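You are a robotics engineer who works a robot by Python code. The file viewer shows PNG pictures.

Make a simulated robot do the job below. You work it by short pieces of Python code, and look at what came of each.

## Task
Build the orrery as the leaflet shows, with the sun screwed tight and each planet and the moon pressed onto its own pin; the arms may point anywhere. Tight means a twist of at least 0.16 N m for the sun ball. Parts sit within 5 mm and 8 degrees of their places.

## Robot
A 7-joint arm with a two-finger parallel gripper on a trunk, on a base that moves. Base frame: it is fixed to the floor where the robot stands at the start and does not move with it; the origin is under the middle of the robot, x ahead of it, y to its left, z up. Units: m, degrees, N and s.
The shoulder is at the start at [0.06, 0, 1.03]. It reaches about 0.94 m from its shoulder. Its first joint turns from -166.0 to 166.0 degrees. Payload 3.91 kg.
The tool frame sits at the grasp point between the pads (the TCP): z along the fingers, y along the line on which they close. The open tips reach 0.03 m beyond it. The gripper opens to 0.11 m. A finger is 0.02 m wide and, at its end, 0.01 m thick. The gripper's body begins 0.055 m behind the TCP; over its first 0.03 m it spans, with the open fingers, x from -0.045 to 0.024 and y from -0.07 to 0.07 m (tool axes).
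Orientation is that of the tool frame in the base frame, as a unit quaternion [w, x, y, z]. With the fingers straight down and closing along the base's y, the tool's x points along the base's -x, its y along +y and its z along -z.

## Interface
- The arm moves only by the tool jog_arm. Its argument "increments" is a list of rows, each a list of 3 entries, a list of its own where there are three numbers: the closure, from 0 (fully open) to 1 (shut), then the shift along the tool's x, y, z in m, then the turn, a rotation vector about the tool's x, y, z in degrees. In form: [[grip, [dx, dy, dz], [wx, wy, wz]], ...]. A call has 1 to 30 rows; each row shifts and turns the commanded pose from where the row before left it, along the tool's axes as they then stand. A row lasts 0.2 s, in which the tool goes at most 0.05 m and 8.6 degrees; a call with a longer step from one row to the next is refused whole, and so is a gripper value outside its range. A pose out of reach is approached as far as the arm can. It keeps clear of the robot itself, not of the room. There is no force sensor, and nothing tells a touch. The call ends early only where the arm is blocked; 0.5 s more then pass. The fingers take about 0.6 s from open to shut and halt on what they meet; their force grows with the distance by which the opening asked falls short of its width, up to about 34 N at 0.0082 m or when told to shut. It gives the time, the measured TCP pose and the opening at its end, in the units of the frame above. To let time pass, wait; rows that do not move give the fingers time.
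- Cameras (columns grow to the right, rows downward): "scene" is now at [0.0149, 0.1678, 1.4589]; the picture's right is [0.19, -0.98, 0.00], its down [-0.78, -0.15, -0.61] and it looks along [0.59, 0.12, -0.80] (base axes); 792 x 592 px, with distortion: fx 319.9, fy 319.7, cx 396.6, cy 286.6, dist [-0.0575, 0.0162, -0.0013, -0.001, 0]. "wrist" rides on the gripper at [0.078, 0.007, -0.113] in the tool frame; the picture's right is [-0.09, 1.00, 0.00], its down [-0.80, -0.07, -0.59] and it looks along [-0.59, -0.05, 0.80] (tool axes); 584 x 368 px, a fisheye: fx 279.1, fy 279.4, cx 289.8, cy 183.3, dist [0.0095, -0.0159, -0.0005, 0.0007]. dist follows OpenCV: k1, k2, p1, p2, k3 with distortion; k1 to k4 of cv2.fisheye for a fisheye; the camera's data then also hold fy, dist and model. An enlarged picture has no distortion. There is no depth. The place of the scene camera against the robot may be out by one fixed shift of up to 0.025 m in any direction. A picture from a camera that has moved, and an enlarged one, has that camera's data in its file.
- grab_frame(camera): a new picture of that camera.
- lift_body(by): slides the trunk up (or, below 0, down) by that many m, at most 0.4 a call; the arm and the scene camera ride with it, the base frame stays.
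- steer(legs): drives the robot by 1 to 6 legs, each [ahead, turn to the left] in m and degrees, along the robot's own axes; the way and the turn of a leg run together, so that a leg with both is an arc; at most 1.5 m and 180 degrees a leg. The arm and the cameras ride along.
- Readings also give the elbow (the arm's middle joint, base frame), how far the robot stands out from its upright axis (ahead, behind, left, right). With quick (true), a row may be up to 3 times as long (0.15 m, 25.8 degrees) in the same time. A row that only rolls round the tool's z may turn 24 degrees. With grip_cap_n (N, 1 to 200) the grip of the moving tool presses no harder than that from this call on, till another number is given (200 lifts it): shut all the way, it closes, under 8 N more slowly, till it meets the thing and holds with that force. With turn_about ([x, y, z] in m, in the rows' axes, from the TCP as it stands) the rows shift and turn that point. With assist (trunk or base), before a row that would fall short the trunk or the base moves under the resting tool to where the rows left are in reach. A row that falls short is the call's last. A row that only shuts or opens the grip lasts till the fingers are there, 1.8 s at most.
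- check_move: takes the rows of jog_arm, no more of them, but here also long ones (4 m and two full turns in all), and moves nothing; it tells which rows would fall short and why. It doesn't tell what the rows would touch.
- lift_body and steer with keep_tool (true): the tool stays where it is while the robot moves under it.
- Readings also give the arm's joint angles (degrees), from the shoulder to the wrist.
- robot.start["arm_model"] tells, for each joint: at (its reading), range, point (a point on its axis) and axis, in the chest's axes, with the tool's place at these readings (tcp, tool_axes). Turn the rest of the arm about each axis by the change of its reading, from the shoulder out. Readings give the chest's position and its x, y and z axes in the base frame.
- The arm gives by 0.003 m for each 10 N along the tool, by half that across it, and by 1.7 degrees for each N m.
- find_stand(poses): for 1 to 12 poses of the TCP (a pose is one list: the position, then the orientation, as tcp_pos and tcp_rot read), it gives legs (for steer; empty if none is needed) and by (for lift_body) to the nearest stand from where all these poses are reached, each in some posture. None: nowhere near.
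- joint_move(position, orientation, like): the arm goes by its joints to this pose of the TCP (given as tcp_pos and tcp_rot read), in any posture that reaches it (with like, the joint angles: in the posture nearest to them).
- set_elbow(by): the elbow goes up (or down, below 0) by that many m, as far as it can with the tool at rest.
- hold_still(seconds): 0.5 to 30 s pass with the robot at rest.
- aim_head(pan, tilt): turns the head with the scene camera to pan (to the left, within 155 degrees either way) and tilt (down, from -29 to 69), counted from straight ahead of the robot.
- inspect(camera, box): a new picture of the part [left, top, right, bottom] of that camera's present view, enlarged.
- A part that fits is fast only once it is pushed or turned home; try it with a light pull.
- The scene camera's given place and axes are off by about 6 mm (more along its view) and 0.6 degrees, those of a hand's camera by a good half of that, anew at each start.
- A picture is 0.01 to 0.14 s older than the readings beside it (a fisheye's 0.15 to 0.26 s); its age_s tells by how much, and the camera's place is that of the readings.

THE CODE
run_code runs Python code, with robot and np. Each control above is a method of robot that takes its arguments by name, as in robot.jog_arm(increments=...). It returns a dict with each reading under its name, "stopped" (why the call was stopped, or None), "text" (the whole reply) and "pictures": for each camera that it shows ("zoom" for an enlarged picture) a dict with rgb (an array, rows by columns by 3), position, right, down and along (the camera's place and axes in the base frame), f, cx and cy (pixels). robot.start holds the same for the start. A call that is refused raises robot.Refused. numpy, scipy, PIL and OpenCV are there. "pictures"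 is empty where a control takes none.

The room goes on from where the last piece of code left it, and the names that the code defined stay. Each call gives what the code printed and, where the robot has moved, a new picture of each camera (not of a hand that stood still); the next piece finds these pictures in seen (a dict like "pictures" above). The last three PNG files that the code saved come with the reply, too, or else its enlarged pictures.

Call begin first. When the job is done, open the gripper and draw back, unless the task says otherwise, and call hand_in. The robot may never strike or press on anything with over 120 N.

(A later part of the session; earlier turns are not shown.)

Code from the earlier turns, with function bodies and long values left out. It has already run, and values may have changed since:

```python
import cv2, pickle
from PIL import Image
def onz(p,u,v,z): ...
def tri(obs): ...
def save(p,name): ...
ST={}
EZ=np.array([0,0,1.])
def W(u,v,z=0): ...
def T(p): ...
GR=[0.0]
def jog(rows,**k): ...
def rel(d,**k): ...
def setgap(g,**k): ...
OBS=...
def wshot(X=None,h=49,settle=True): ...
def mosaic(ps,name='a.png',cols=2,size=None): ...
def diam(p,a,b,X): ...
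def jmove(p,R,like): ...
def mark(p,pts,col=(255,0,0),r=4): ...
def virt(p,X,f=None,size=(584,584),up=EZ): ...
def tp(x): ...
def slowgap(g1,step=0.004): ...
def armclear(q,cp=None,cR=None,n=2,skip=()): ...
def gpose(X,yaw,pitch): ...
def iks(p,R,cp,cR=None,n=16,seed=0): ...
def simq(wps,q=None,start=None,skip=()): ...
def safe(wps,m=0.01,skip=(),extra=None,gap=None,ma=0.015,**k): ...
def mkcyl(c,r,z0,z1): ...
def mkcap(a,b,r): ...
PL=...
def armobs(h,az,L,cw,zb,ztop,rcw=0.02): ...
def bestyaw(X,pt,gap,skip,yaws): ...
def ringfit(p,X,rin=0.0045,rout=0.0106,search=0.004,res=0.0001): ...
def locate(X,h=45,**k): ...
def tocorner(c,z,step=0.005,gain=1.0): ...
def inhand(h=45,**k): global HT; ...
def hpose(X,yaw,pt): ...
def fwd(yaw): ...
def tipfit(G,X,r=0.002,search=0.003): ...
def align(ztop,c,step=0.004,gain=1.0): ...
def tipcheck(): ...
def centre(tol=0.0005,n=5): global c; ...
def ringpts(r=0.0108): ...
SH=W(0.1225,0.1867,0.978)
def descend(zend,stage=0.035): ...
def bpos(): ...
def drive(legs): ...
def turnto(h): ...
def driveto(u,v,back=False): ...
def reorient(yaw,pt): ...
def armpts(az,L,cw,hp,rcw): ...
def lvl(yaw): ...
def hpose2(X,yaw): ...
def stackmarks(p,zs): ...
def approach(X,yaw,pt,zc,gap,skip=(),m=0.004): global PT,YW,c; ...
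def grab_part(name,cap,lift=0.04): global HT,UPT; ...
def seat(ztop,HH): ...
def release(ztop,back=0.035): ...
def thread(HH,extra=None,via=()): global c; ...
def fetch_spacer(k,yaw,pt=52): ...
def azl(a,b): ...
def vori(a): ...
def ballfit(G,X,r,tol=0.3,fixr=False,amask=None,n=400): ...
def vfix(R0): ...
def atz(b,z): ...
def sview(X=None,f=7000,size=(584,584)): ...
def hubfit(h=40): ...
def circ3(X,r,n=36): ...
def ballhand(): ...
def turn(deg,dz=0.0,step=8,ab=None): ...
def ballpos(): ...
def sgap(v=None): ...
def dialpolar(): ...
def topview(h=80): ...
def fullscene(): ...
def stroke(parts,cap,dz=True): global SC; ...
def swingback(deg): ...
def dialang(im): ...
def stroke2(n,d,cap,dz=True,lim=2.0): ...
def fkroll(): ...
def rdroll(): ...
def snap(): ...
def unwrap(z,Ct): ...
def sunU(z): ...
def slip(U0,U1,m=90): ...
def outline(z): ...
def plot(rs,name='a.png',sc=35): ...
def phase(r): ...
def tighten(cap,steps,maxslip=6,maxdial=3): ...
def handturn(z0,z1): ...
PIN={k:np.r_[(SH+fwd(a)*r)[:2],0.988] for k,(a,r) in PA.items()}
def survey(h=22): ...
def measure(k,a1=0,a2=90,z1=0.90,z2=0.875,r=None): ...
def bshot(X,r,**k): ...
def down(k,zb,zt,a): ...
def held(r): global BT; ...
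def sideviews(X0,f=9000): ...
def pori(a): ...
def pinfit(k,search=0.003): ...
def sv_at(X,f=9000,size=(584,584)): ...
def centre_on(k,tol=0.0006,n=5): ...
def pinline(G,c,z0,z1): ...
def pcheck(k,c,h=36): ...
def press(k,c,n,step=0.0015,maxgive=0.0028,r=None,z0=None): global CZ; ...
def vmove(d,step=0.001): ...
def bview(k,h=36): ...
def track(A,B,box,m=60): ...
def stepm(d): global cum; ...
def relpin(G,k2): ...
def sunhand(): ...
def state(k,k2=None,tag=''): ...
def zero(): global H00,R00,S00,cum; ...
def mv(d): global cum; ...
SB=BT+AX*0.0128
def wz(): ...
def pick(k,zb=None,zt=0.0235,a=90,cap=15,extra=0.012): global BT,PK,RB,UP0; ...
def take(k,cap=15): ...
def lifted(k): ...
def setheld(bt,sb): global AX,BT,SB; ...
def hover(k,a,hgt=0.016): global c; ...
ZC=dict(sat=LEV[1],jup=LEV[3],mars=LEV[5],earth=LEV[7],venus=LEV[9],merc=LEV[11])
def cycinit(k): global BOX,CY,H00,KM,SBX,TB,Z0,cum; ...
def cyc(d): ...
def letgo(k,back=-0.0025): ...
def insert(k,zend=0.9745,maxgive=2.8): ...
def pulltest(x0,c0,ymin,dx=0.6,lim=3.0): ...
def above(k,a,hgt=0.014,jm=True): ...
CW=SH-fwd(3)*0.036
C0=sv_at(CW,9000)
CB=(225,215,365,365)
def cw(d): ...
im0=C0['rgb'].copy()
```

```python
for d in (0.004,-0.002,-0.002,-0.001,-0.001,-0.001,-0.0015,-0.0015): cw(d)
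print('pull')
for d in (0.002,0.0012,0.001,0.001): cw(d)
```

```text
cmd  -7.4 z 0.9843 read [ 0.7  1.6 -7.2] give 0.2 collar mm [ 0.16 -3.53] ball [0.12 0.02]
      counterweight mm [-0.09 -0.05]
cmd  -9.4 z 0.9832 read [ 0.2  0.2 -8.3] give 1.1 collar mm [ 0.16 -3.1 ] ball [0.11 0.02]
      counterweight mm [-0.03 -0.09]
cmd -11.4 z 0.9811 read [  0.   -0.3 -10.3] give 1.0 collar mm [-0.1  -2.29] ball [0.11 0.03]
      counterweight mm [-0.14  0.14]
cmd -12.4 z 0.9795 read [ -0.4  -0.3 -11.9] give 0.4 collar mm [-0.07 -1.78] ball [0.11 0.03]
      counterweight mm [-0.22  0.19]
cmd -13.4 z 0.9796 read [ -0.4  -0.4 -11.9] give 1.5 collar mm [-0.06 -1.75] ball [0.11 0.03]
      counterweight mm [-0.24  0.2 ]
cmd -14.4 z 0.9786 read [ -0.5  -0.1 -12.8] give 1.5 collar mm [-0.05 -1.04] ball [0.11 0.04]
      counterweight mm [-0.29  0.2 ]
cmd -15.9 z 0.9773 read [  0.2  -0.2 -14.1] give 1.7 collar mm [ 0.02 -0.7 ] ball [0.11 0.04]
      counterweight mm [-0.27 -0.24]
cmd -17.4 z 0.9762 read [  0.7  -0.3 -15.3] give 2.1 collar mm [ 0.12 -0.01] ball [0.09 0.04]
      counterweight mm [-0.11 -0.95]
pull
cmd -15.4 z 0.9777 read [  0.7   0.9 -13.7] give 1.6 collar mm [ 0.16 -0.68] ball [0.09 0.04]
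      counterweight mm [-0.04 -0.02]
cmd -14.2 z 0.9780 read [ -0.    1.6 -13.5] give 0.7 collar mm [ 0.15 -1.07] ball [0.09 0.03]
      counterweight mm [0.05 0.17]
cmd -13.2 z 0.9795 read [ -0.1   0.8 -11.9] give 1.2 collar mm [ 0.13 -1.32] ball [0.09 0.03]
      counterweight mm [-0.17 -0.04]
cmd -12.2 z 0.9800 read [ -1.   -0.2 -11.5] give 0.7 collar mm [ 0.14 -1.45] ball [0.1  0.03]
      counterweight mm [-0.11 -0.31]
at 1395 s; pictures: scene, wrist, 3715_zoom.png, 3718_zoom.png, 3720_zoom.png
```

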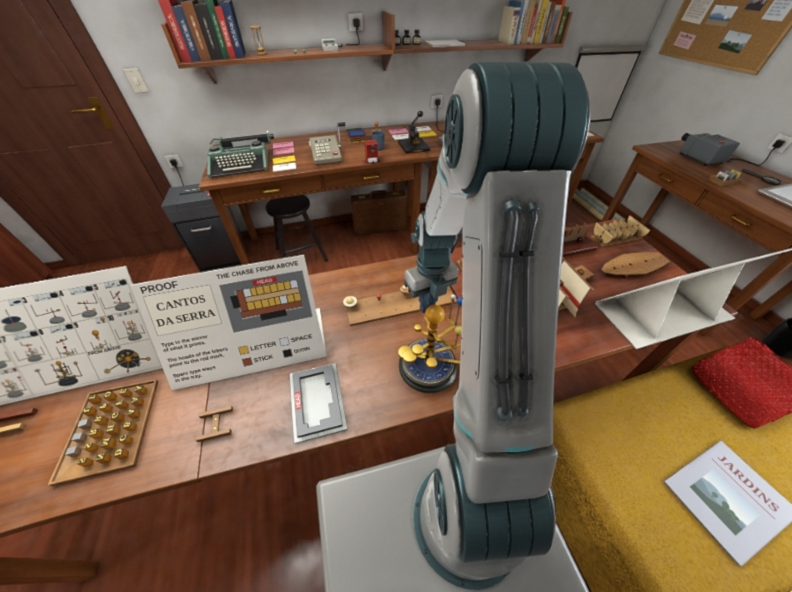

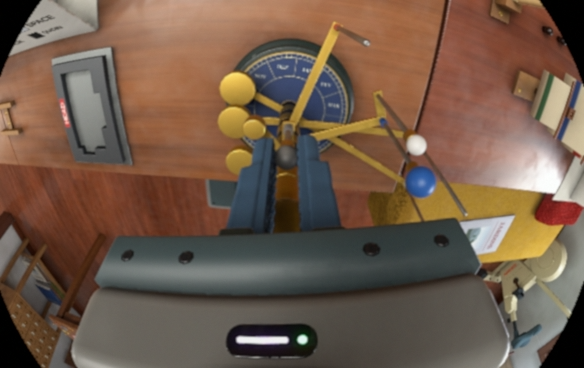

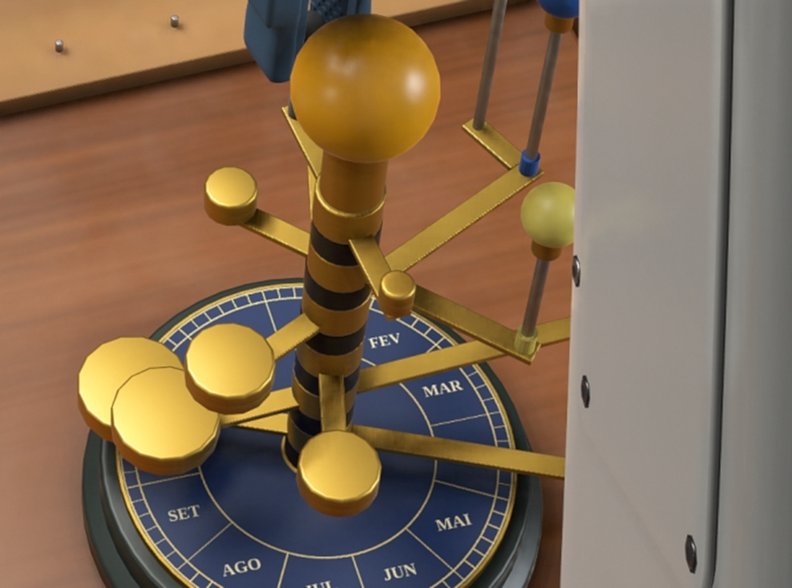

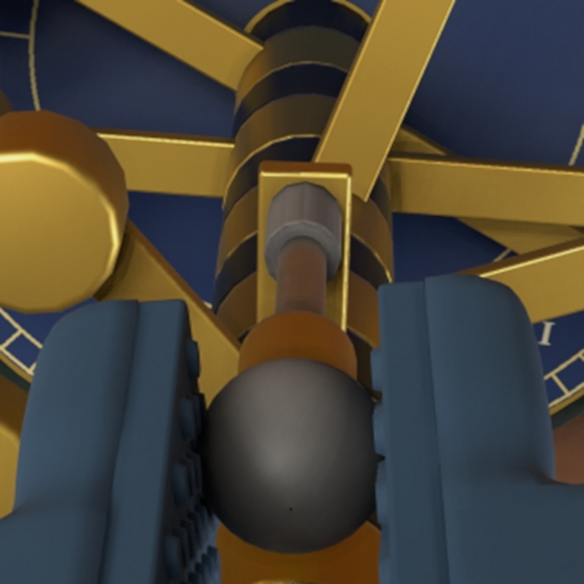

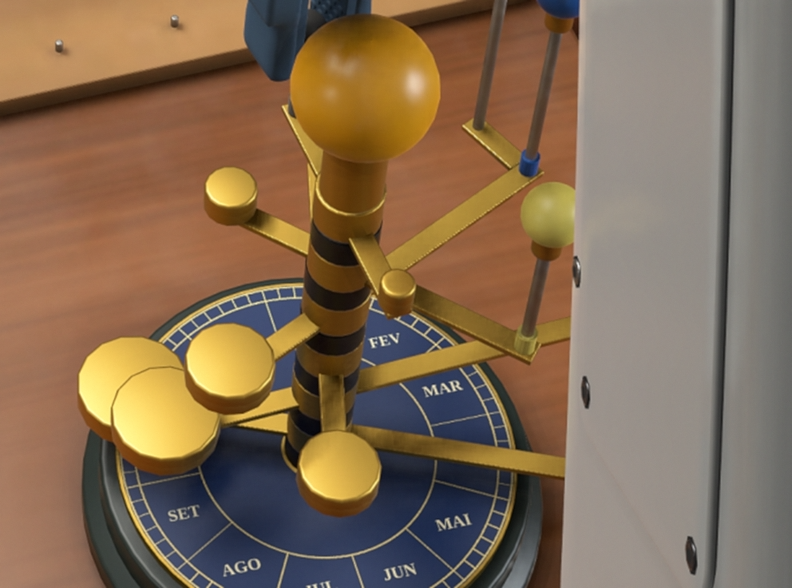

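```python
cw(-0.001); cw(-0.001)
g1=letgo('merc',-0.0007); mosaic(g1)
```

```text
cmd -13.2 z 0.9798 read [ -1.   -0.2 -11.7] give 1.5 collar mm [ 0.15 -1.42] ball [0.1  0.03]
      counterweight mm [-0.16 -0.24]
cmd -14.2 z 0.9785 read [  0.3   1.  -13. ] give 1.2 collar mm [ 0.16 -1.31] ball [0.1  0.03]
      counterweight mm [-0.12  0.02]
cmd -14.9 z 0.9780 read [  0.6   1.1 -13.5] give 1.4 collar mm [ 0.17 -0.96] ball [0.09 0.04]
gap 0.0232
cmd -14.9 z 0.9776 read [  0.7   0.9 -13.9] give 1.0 collar mm [ 0.33 -0.7 ] ball [-0.66  0.09]
merc rests at [0.1638 0.1899 0.9918]
at [0.1634 0.1875 1.0627] err mm [ 0.2 -2.  -0.5] deg 0.00 q [ 10.2  20.5  -0.4 117.5   1.1  42.2 158.1] gap 0.0232
at 1402 s; pictures: scene, wrist, a.png
```

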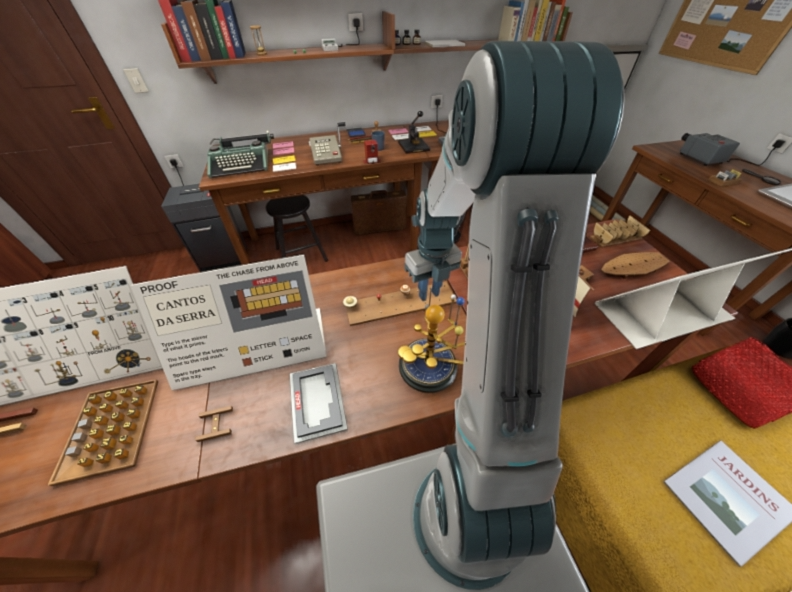

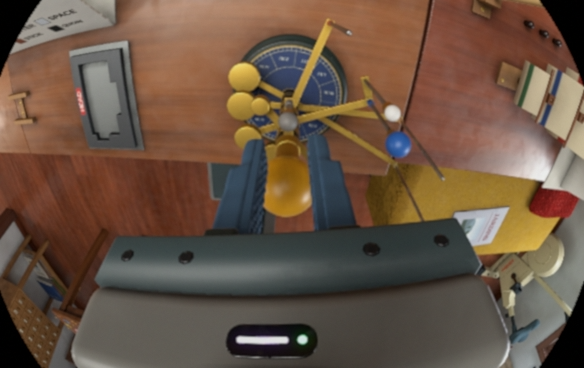

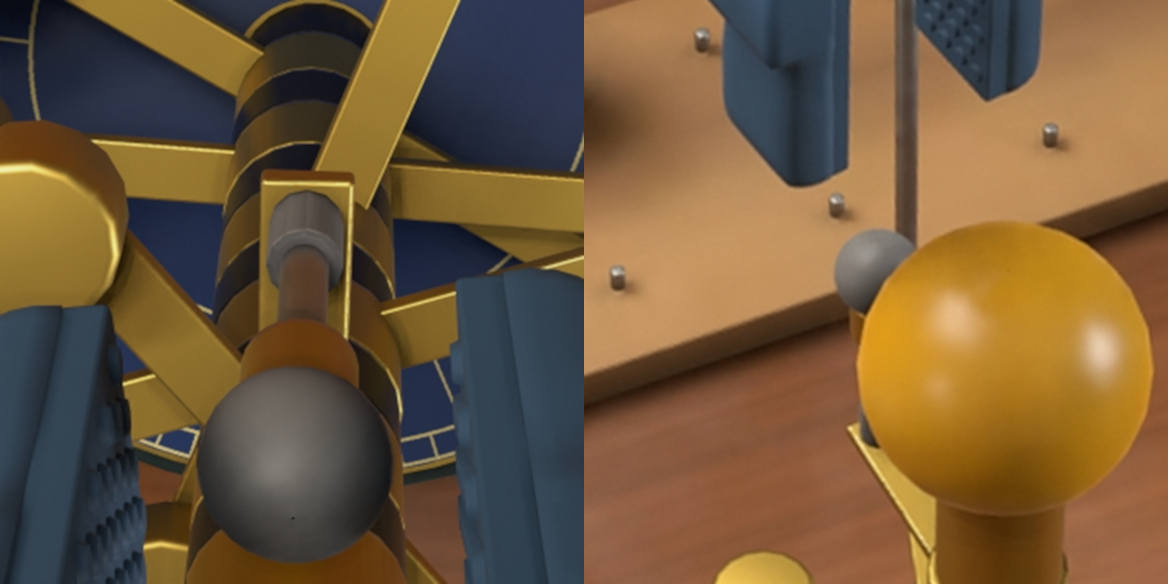

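```python
safe([(np.r_[ST['p'][:2],1.17],None)],m=0.006,step=0.02)
setgap(0.066,grip_cap_n=200)
jmove(W(0.28,0.30,1.17),vori(0),[0,30,0,85,0,65,0])
XS=W(0.3977,0.354,0.812)
safe([(W(0.32,0.335,1.0),vori(0)),(W(0.325,0.335,0.90),vori(0))],step=0.03)
wshot(); Ga=wshot(XS,50,False)
safe([(W(0.39,0.345,0.90),vori(-20)),(W(0.3977,0.33,0.89),vori(-80))],step=0.02)
wshot(); Gb=wshot(XS,50,False)
ga=virt(Ga,XS,2200,(700,700)); gb=virt(Gb,XS,2000,(700,700)); mosaic([ga,gb])
```

```text
clear [(0.0234, 'fing', 'sun'), (0.0481, 'fing', 'merc')] (0.195, 'fore', 'sun')
at [0.1638 0.1902 1.1705] err mm [-0.3  2.7  0.5] deg 0.00 q [  9.1  11.4  -1.5 109.9   1.   58.8 158.4] gap 0.0232
   arm [(0.287, 'fore', 'sun')]
gap 0.0657
jm at [0.2802 0.3005 1.1707] [-2.7 26.9  1.5 86.8 -0.7 66.4  3.7] elbow [-0.0532  0.2799  1.4829]
clear [(0.047, 'body', 'proof'), (0.055, 'body', 'proofback')] (0.075, 'fore', 'proof')
at [0.3261 0.334  0.8998] err mm [ 1.4 -0.7 -0.2] deg 0.12 q [-6.  55.1  1.1 84.3 -1.4 40.8  7.3] gap 0.0657
   arm [(0.076, 'fore', 'proof')]
clear [(0.0338, 'body', 'proofback'), (0.0347, 'fing', 'sat')] (0.062, 'fore', 'proof')
at [0.3967 0.3301 0.891 ] err mm [-1.  -0.2  1. ] deg 0.26 q [  3.3  66.6  18.1  63.1 -21.1  53.  -63.4] gap 0.0657
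   arm [(0.075, 'fore', 'proof')]
at 1414 s; pictures: scene, wrist, a.png
```

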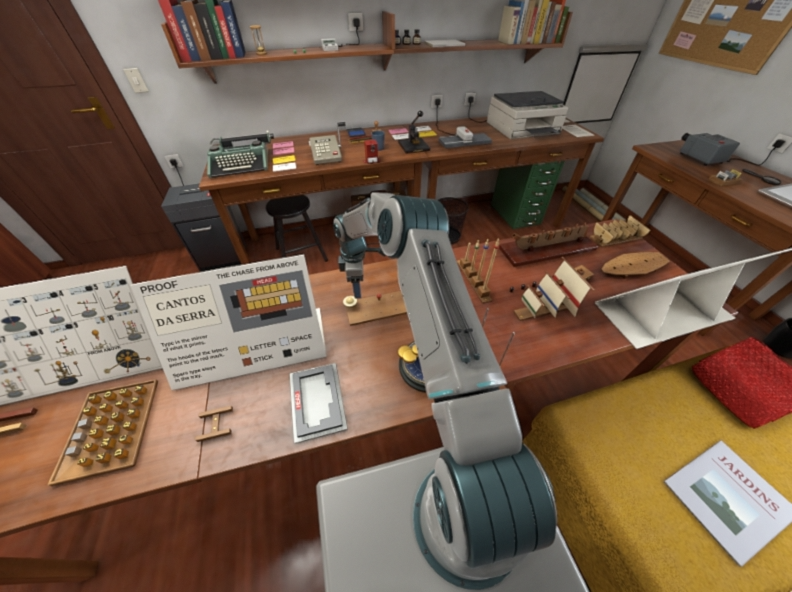

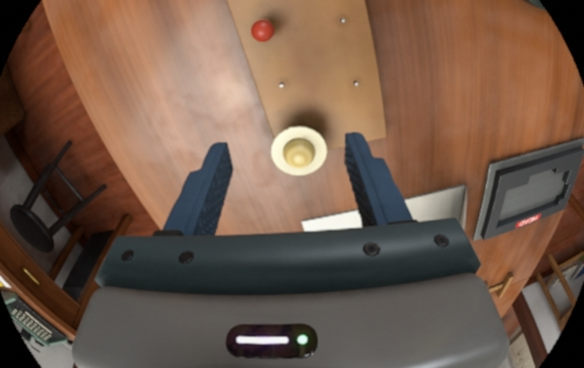

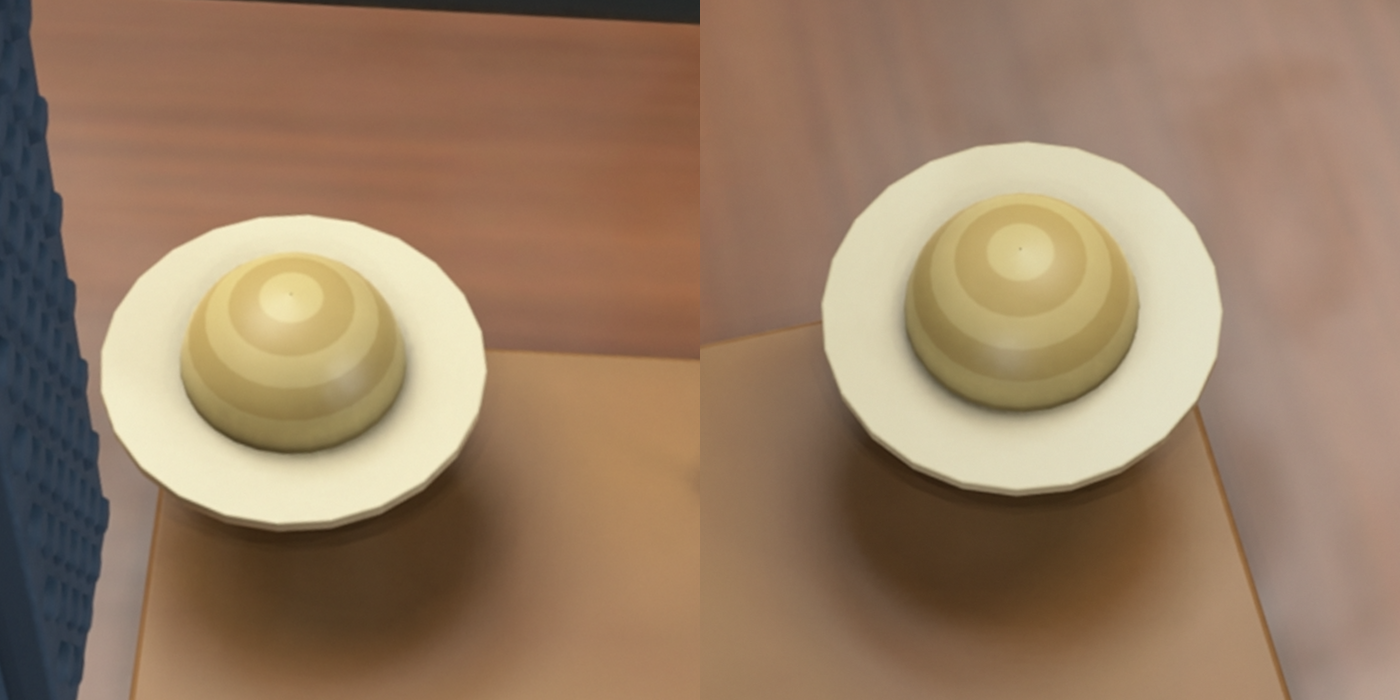

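```python
POLE,res=tri([(ga,291,294),(gb,320,248)]); print('pole',T(POLE),res)
for z in (0.810,0.812,0.814):
    out=[]
    for G_ in (Ga,Gb):
        c_,r_,im=ringfit(G_,np.r_[POLE[:2],z],rin=0.0238,rout=0.0238,search=0.003,res=0.00015); out.append((T(c_)[:2],r_[0].round(5)))
    print(z,out)
print(diam(ga,(101,368),(486,370),XS),diam(gb,(122,305),(522,310),XS),diam(gb,(206,305),(438,305),XS))
save(im,'a.png')
```

```text
pole [0.396  0.3602 0.8235] [0.01, 0.01]
0.81 [(array([0.3964, 0.3624]), np.float64(0.02378)), (array([0.3961, 0.3609]), np.float64(0.02189))]
0.812 [(array([0.3949, 0.3622]), np.float64(0.02354)), (array([0.3959, 0.3597]), np.float64(0.02167))]
0.814 [(array([0.3935, 0.362 ]), np.float64(0.02331)), (array([0.3957, 0.3586]), np.float64(0.02143))]
0.04355097888098405 0.042846257045359507 0.02484888784277266
at 1414 s; pictures: a.png
```

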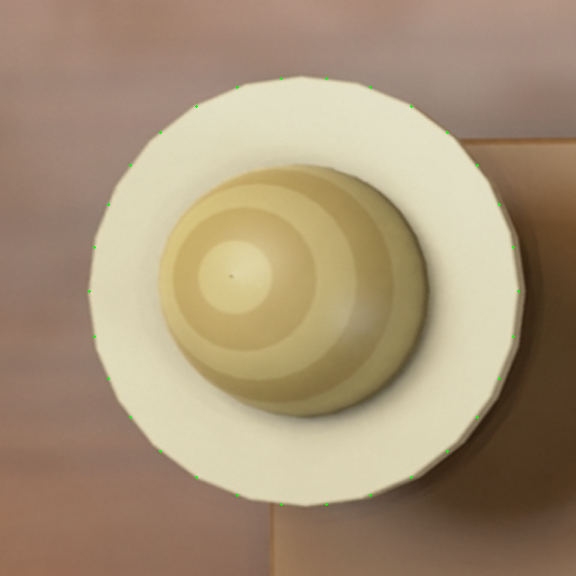

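```python
XS=np.r_[POLE[:2],0.8115]; PL['sat']=(0.396,0.360,0.811,0.022)
OBS['sat']=mkcyl(np.array([0.396,0.360]),0.022,0.79,0.824)
def ringshot(X):
    wshot(); G=wshot(X,55,False); c_,r_,im=ringfit(G,X,rin=0.0217,rout=0.0217,search=0.003,res=0.00015); t=ST['fR'].T@(c_-ST['fp']); print('ring',T(c_),r_[0].round(5),'in tool',(t*1000).round(2),'tilt',np.degrees(ST['fR'].T@EZ)[:2].round(2),'gap',ST['gap']); return c_,t,G,im
setgap(0.056); R0=vori(-80); wshot()
safe([(ST['p']+np.r_[(XS-ST['fp'])[:2],0.865-ST['fp'][2]],vfix(R0))],m=0.004,step=0.015)
XS,t,G,im=ringshot(XS)
safe([(ST['p']+np.r_[(XS-ST['fp'])[:2]*0.7,XS[2]+0.0215-ST['fp'][2]],vfix(R0))],skip=('sat',),m=0.004,step=0.005)
for i in range(4):
    XS,t,G,im=ringshot(XS)
    if (abs(t[0])<0.0008 and abs(t[1])<0.0006 and abs(t[2]-0.0215)<0.0015) or i==3: break
    jog([[GR[0],[t[0]*0.6,t[1]*0.6,(t[2]-0.0215)*0.5],[0,0,0]]])
mosaic([G,im],size=(584,584))
```

```text
gap 0.0556
clear [(0.0125, 'fing', 'sat'), (0.0381, 'body', 'proof')] (0.041, 'fore', 'proof')
at [0.3971 0.3594 0.8637] err mm [ 1.1 -1.  -1.5] deg 0.31 q [  0.2  69.9  17.6  60.8 -21.2  52.  -60.9] gap 0.0556
   arm [(0.041, 'fore', 'proof')]
ring [0.3957 0.3605 0.8115] 0.0218 in tool [-0.45  0.58 53.48] tilt [ 0.08 -0.26] gap 0.0556
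clear [(0.0117, 'fing', 'board'), (0.021, 'fing', 'table')] (0.041, 'fore', 'proof')
at [0.3954 0.3595 0.8329] err mm [-1.1 -0.6  0.7] deg 0.31 q [ -0.2  73.7  17.3  58.4 -21.4  51.  -61.2] gap 0.0556
   arm [(0.042, 'fore', 'proof')]
ring [0.3954 0.3598 0.8115] 0.02189 in tool [ 0.3  -0.28 21.4 ] tilt [-0.06  0.26] gap 0.0556
at 1419 s; pictures: scene, wrist, a.png
```

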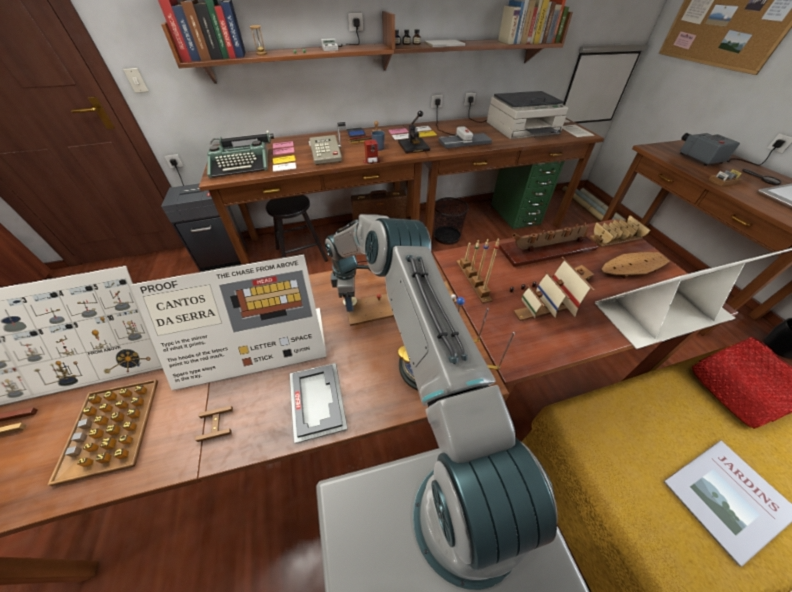

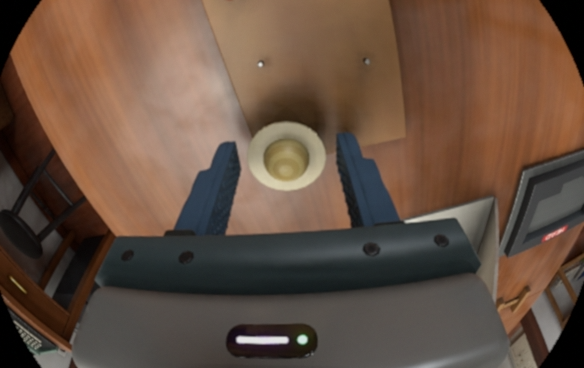

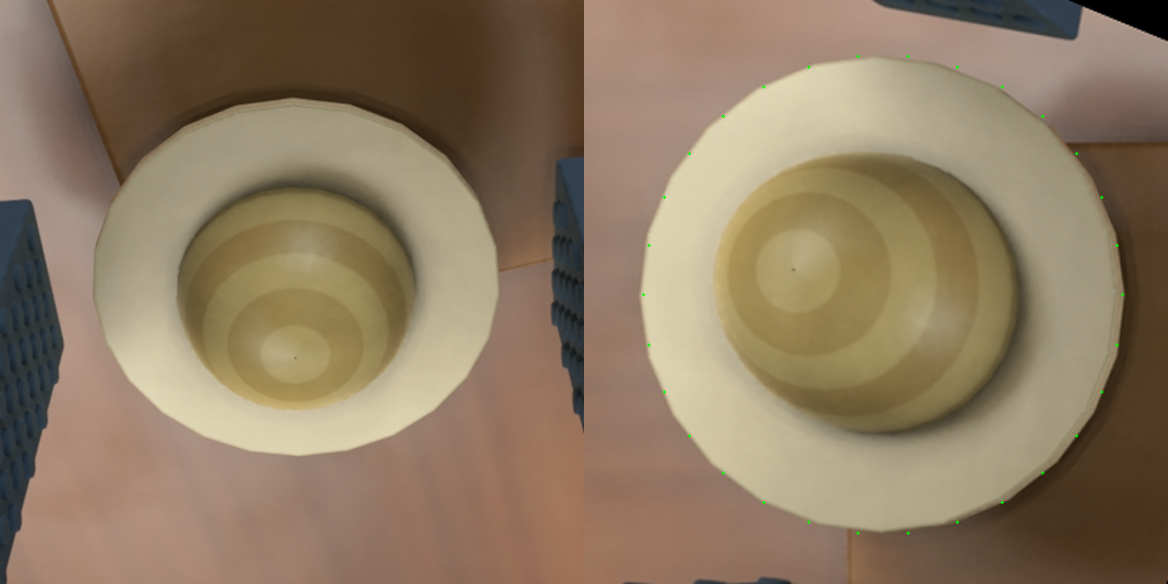

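```python
BT=t.copy(); G0=G
slowgap(0.047); setgap(0.0,grip_cap_n=15); c_,t,G1,im=ringshot(tp(BT)); mosaic([G0,G1])
```

```text
gap 0.0465
gap 0.0425
ring [0.396  0.3612 0.8115] 0.02209 in tool [-0.09 -0.12 23.01] tilt [-0.01  0.33] gap 0.0425
at 1421 s; pictures: scene, wrist, a.png
```

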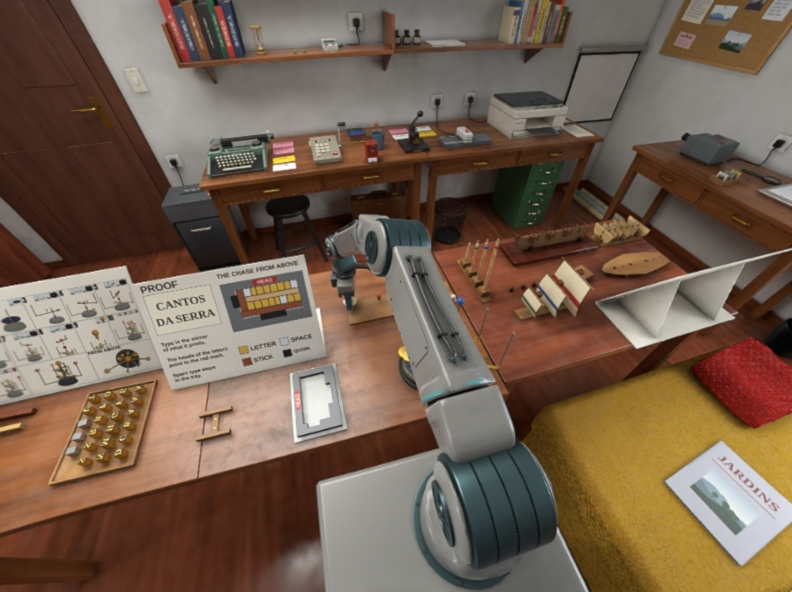

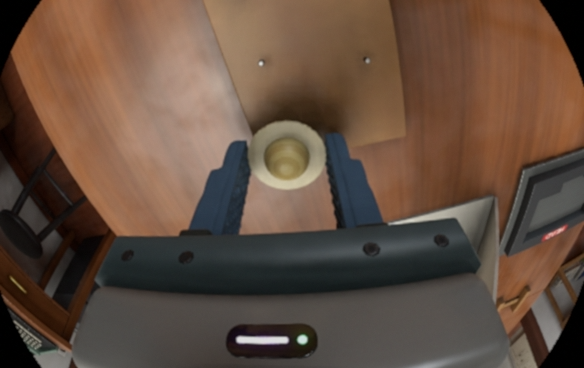

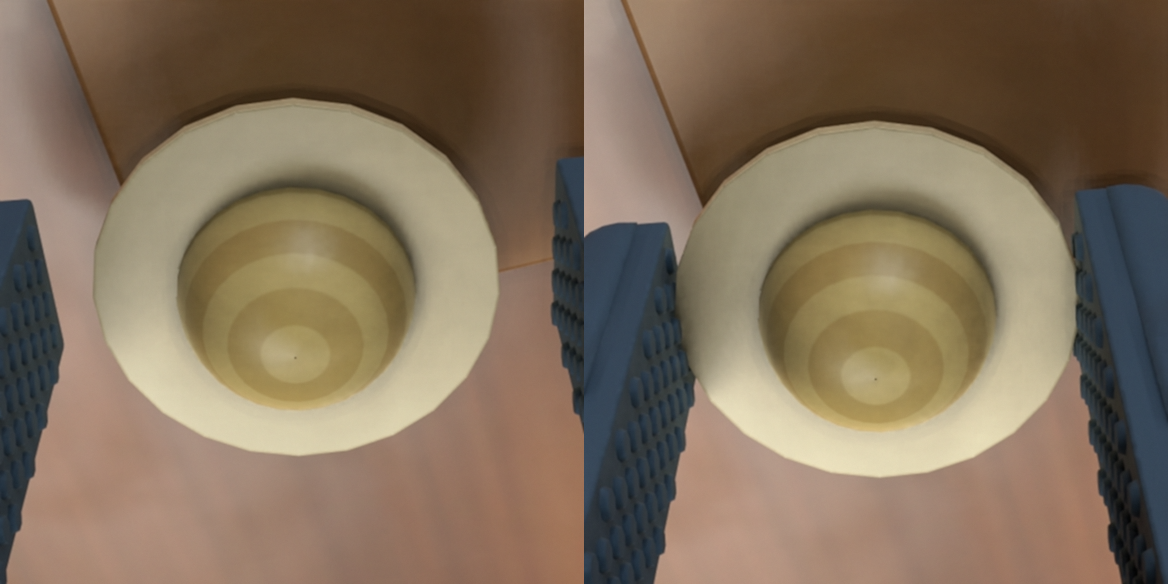

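```python
BT=np.array([0.0002,-0.0001,0.0225]); setgap(0.0,grip_cap_n=25)
def rz():
    w=wshot(); return wshot(tp(BT),55,False)
rel([0,0,0.012],step=0.002); G2=rz(); rel([0,0,0.04],step=0.008); G3=rz(); OBS.pop('sat')
safe([(W(0.39,0.34,1.11),vori(-80)),(W(0.27,0.30,1.20),vori(0))],step=0.03,astep=6)
sv=sideviews(BT+[0,0,0.008],4500); mosaic([G2,G3]+sv)
```

```text
gap 0.0428
at [0.3973 0.3624 0.8453] err mm [ 0.5  1.4 -0.4] deg 0.16 q [ -0.1  72.4  17.4  58.8 -21.2  51.8 -61.3] gap 0.0428
at [0.3978 0.3598 0.8846] err mm [ 1.2 -2.5 -0.9] deg 0.00 q [  0.3  68.2  17.9  60.8 -20.6  54.2 -61.3] gap 0.0428
clear [(0.0368, 'body', 'proof'), (0.0447, 'body', 'proofback')] (0.053, 'fore', 'proof')
at [0.267  0.2994 1.1985] err mm [-2.8 -1.4 -1.5] deg 0.45 q [ 0.7 23.7  5.8 87.2 -2.2 69.   4.7] gap 0.0428
   arm [(0.314, 'upper', 'venus')]
jm at [0.0786 0.3898 1.4506] [-17.6  -1.4   2.5  78.6  -0.1 103.  109.5] elbow [-0.2342  0.2773  1.5421]
at [0.0812 0.3904 1.4513] err mm [2.  1.3 0.9] deg 0.40 q [-18.   -1.4   1.8  78.5   0.2 103.   19.6] gap 0.0428
at 1437 s; pictures: scene, wrist, a.png
```

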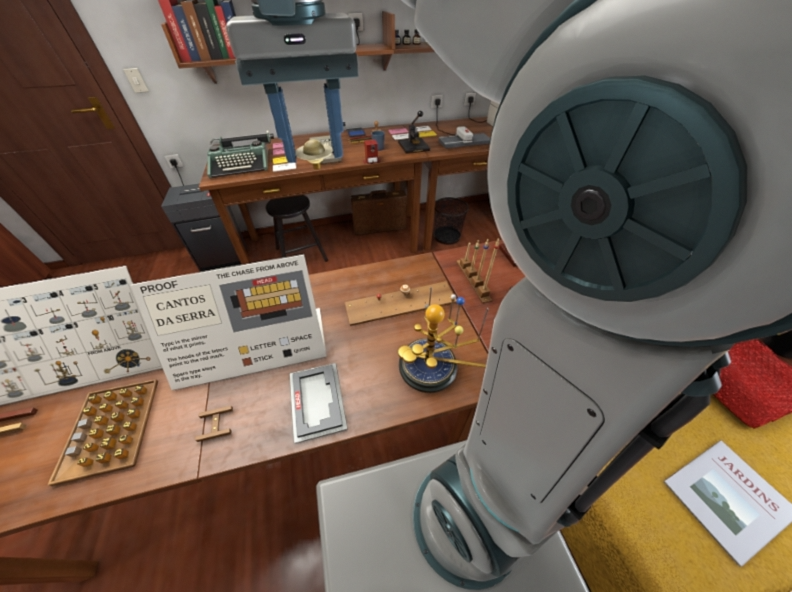

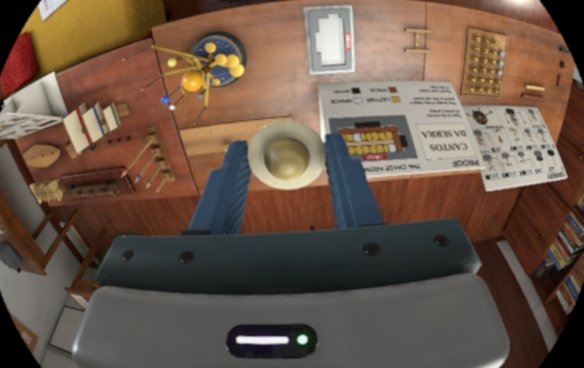

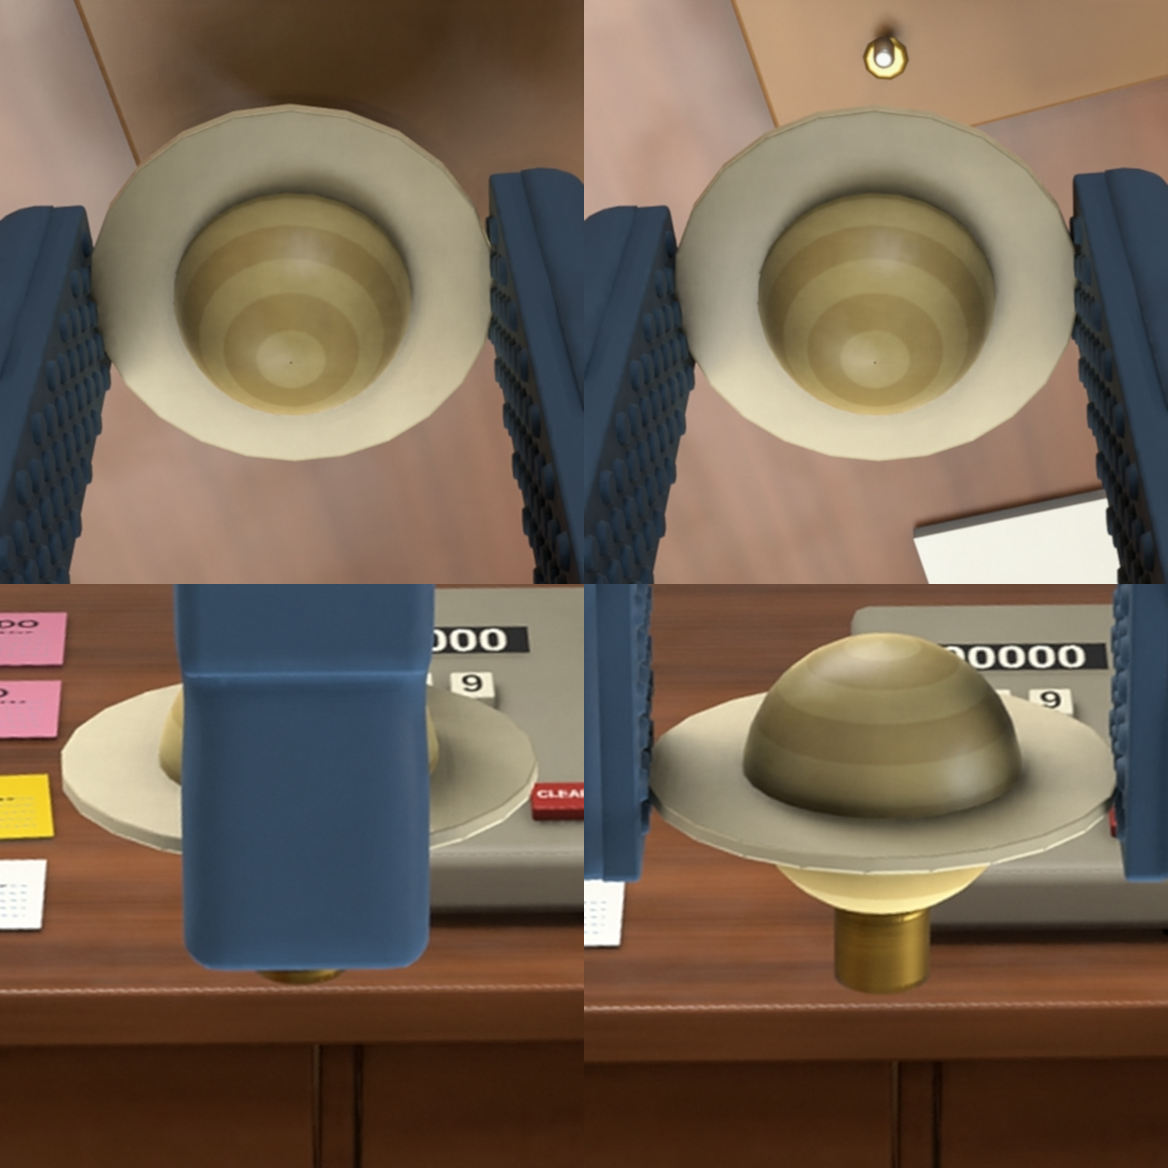

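```python
setheld([0.45,0,22.0],[0.45,0.05,42.9])
def above2(k,a,hgt):
    R=pori(a); X=PIN[k]; az=np.degrees(np.arctan2(*(T(X)[:2]-np.array([-0.26,0.27]))[::-1]))
    jmove(np.r_[X[:2],1.17],R,[-az+10,15,12,115,-5,55,a+az]); safe([(X+[0,0,hgt]-R@SB,R)],step=0.02,m=0.008); wshot()
def look(k,h=30,sc=1.5,zc=None):
    wshot(); Xc=np.r_[PIN[k][:2],ZC[k]+0.01]; G=wshot((PIN[k]*0.6+Xc*0.4),h,False)
    gg=mark(G,np.vstack([circ3(PIN[k],0.001,10),np.r_[tp(SB)[:2],0.989],circ3(np.r_[tp(SB)[:2],ZC[k]+0.01],0.003,12)]),r=1); save(cv2.resize(gg['rgb'],None,fx=sc,fy=sc,interpolation=cv2.INTER_CUBIC),'a.png'); print('socket',T(tp(SB))); return G
above2('sat',25,0.045); G=look('sat',36)
```

```text
jm at [0.0432 0.0182 1.1699] [ 48.3   6.6   9.8 116.3  -1.4  57.2 -13.1] elbow [-0.2006  0.2123  1.536 ]
clear [(0.0615, 'fing', 'aSat'), (0.0783, 'fing', 'aJup')] (0.237, 'fore', 'aSat')
at [0.0443 0.0164 1.076 ] err mm [ 0.4 -1.5 -0.9] deg 0.16 q [ 46.8  15.    8.7 123.2  -3.5  42.  -11.1] gap 0.0428
   arm [(0.237, 'fore', 'aSat')]
socket [0.0444 0.0173 1.0339]
at 1442 s; pictures: scene, wrist, a.png
```

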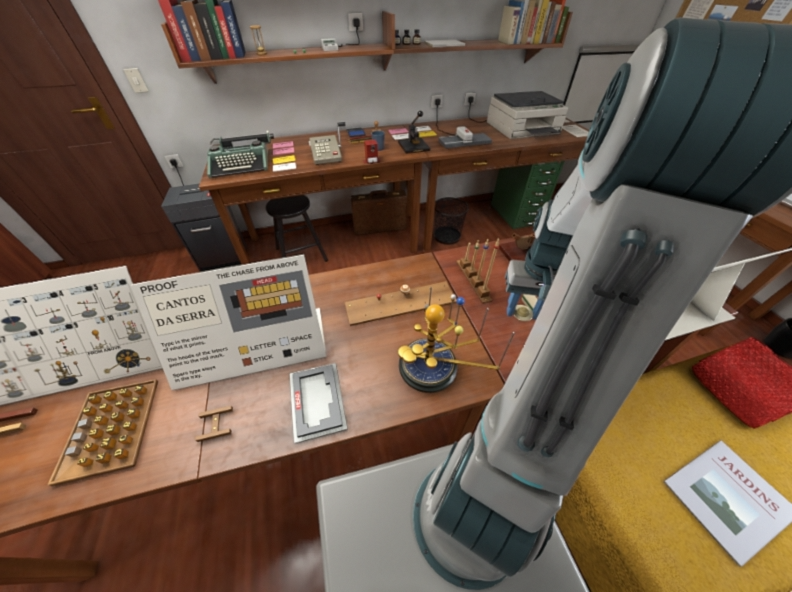

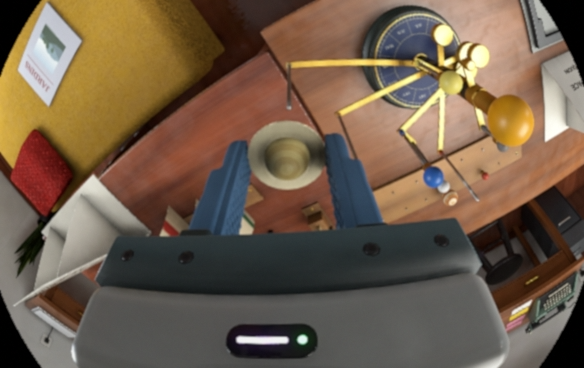

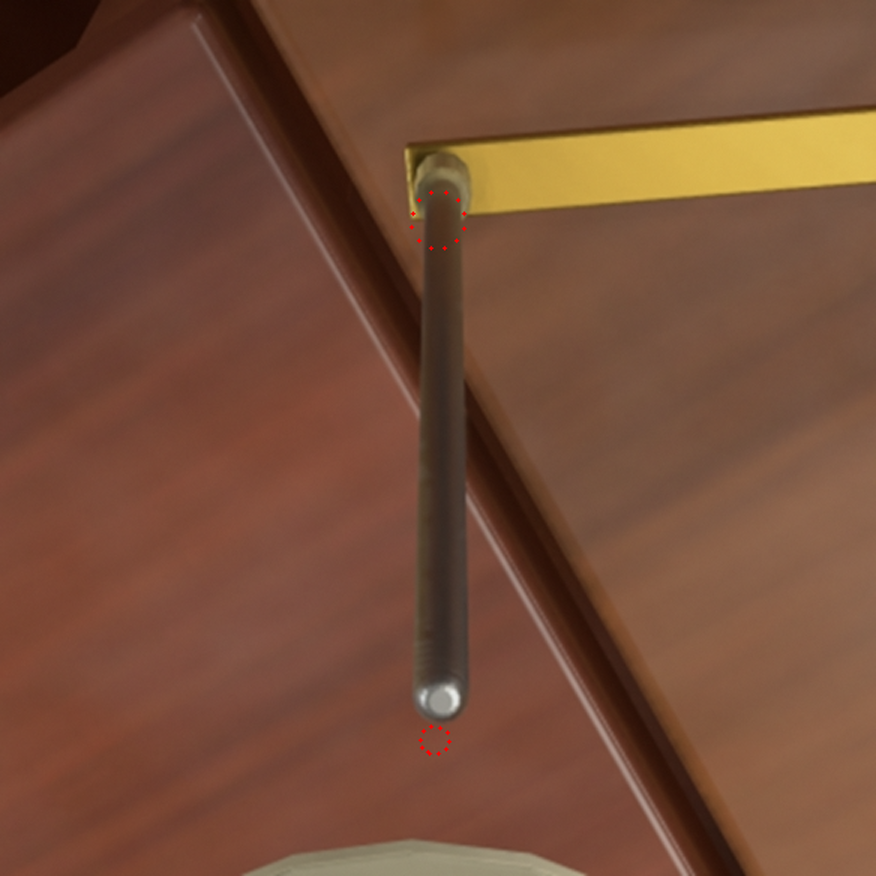

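```python
c1=onz(G,441/1.5,700/1.5,0.989); c2=onz(G,441/1.5,195/1.5,0.8352); print(T(c1),T(c2)); PIN['sat']=c1; GA=G
p0=ST['p'].copy(); safe([(p0+ST['R'][:,0]*0.05-ST['R'][:,1]*0.07,None)],step=0.02); wshot(); GB=wshot(c1,20,False); gb=virt(GB,c1,6000,(500,500)); save(gb,'a.png')
```

```text
[0.0417 0.02   0.989 ] [0.0423 0.0189 0.8352]
clear [(0.0574, 'fing', 'aSat'), (0.0865, 'fing', 'aJup')] (0.237, 'fore', 'aSat')
at [-0.0297 -0.0262  1.0776] err mm [ 0.9 -0.1  1.1] deg 0.41 q [ 55.7  12.1   4.9 127.4  -2.2  40.3 -24.7] gap 0.0428
   arm [(0.248, 'fore', 'aSat')]
at 1444 s; pictures: scene, wrist, a.png
```

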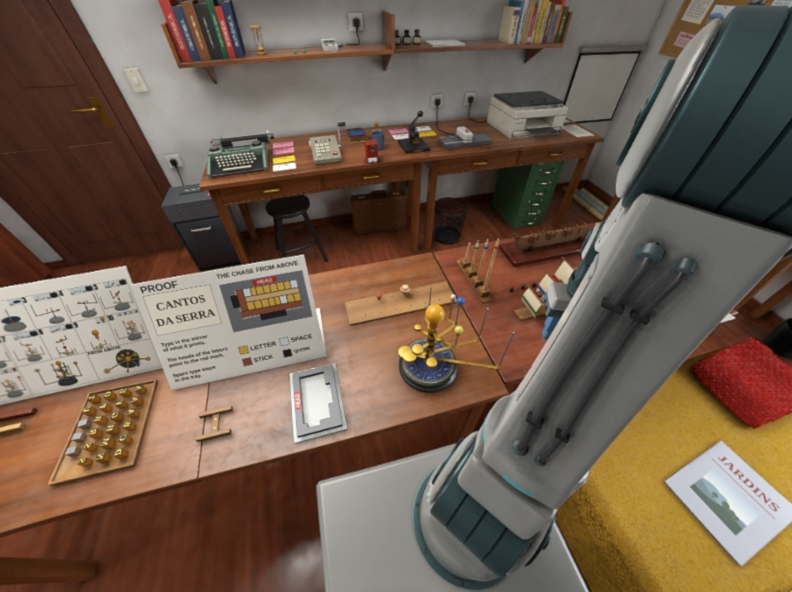

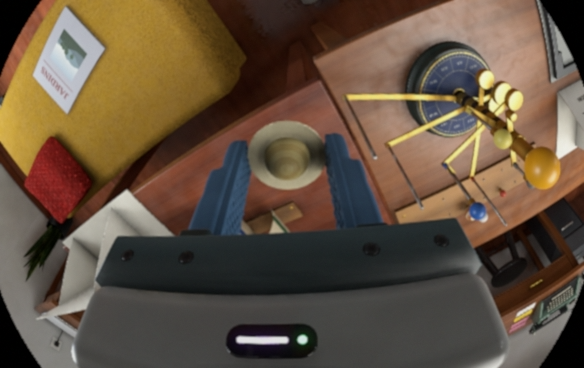

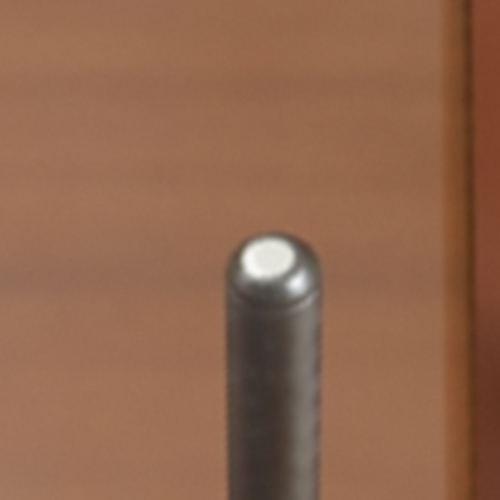

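```python
X,res=tri([(GA,441/1.5,700/1.5),(gb,268,257)]); print(T(X),res)
PIN['sat']=np.r_[X[:2],0.989]
safe([(p0+np.r_[(PIN['sat']-W(0.0444,0.0173,0))[:2],-0.004],None)],step=0.02)
def pinfit(k,search=0.0015):
    w=wshot(); G=wshot(PIN[k],22,False); c,rr,im=ringfit(G,PIN[k],rin=0.001,rout=0.001,search=search,res=0.00004); print('pin',T(c),(rr*1000).round(2),'socket',T(tp(SB)),'off mm',(T(c)-T(tp(SB)))*1000)
    if np.linalg.norm(c-PIN[k])>0.0022: save(im,'a.png'); raise RuntimeError('pin?')
    return c,G,im
c,G,im=pinfit('sat'); e=(c-tp(SB))[:2]
rel(np.r_[e*0.8,0.993-tp(SB)[2]],step=0.005); G=look('sat',36)
v=sv_at(PIN['sat'],7000,(876,876)); mosaic([np.array(Image.open('a.png')),v])
```

```text
[0.0424 0.0194 0.9873] [0.23, 0.23]
clear [(0.055, 'fing', 'aSat'), (0.0765, 'fing', 'aJup')] (0.232, 'fore', 'aSat')
at [0.0424 0.0197 1.0719] err mm [-0.4  1.2 -0.4] deg 0.00 q [ 48.7  15.2  11.1 124.4  -5.2  40.6  -9.4] gap 0.0428
   arm [(0.231, 'fore', 'aSat')]
pin [0.042  0.0202 0.989 ] [1.07 1.07] socket [0.0417 0.0198 1.0295] off mm [  0.352    0.4031 -40.5379]
at [0.0422 0.0202 1.0354] err mm [-0.3  0.1  0.1] deg 0.00 q [ 47.5  19.6  10.  126.1  -6.7  34.6  -8. ] gap 0.0428
socket [0.042  0.0206 0.9929]
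at 1448 s; pictures: scene, wrist, a.png
```

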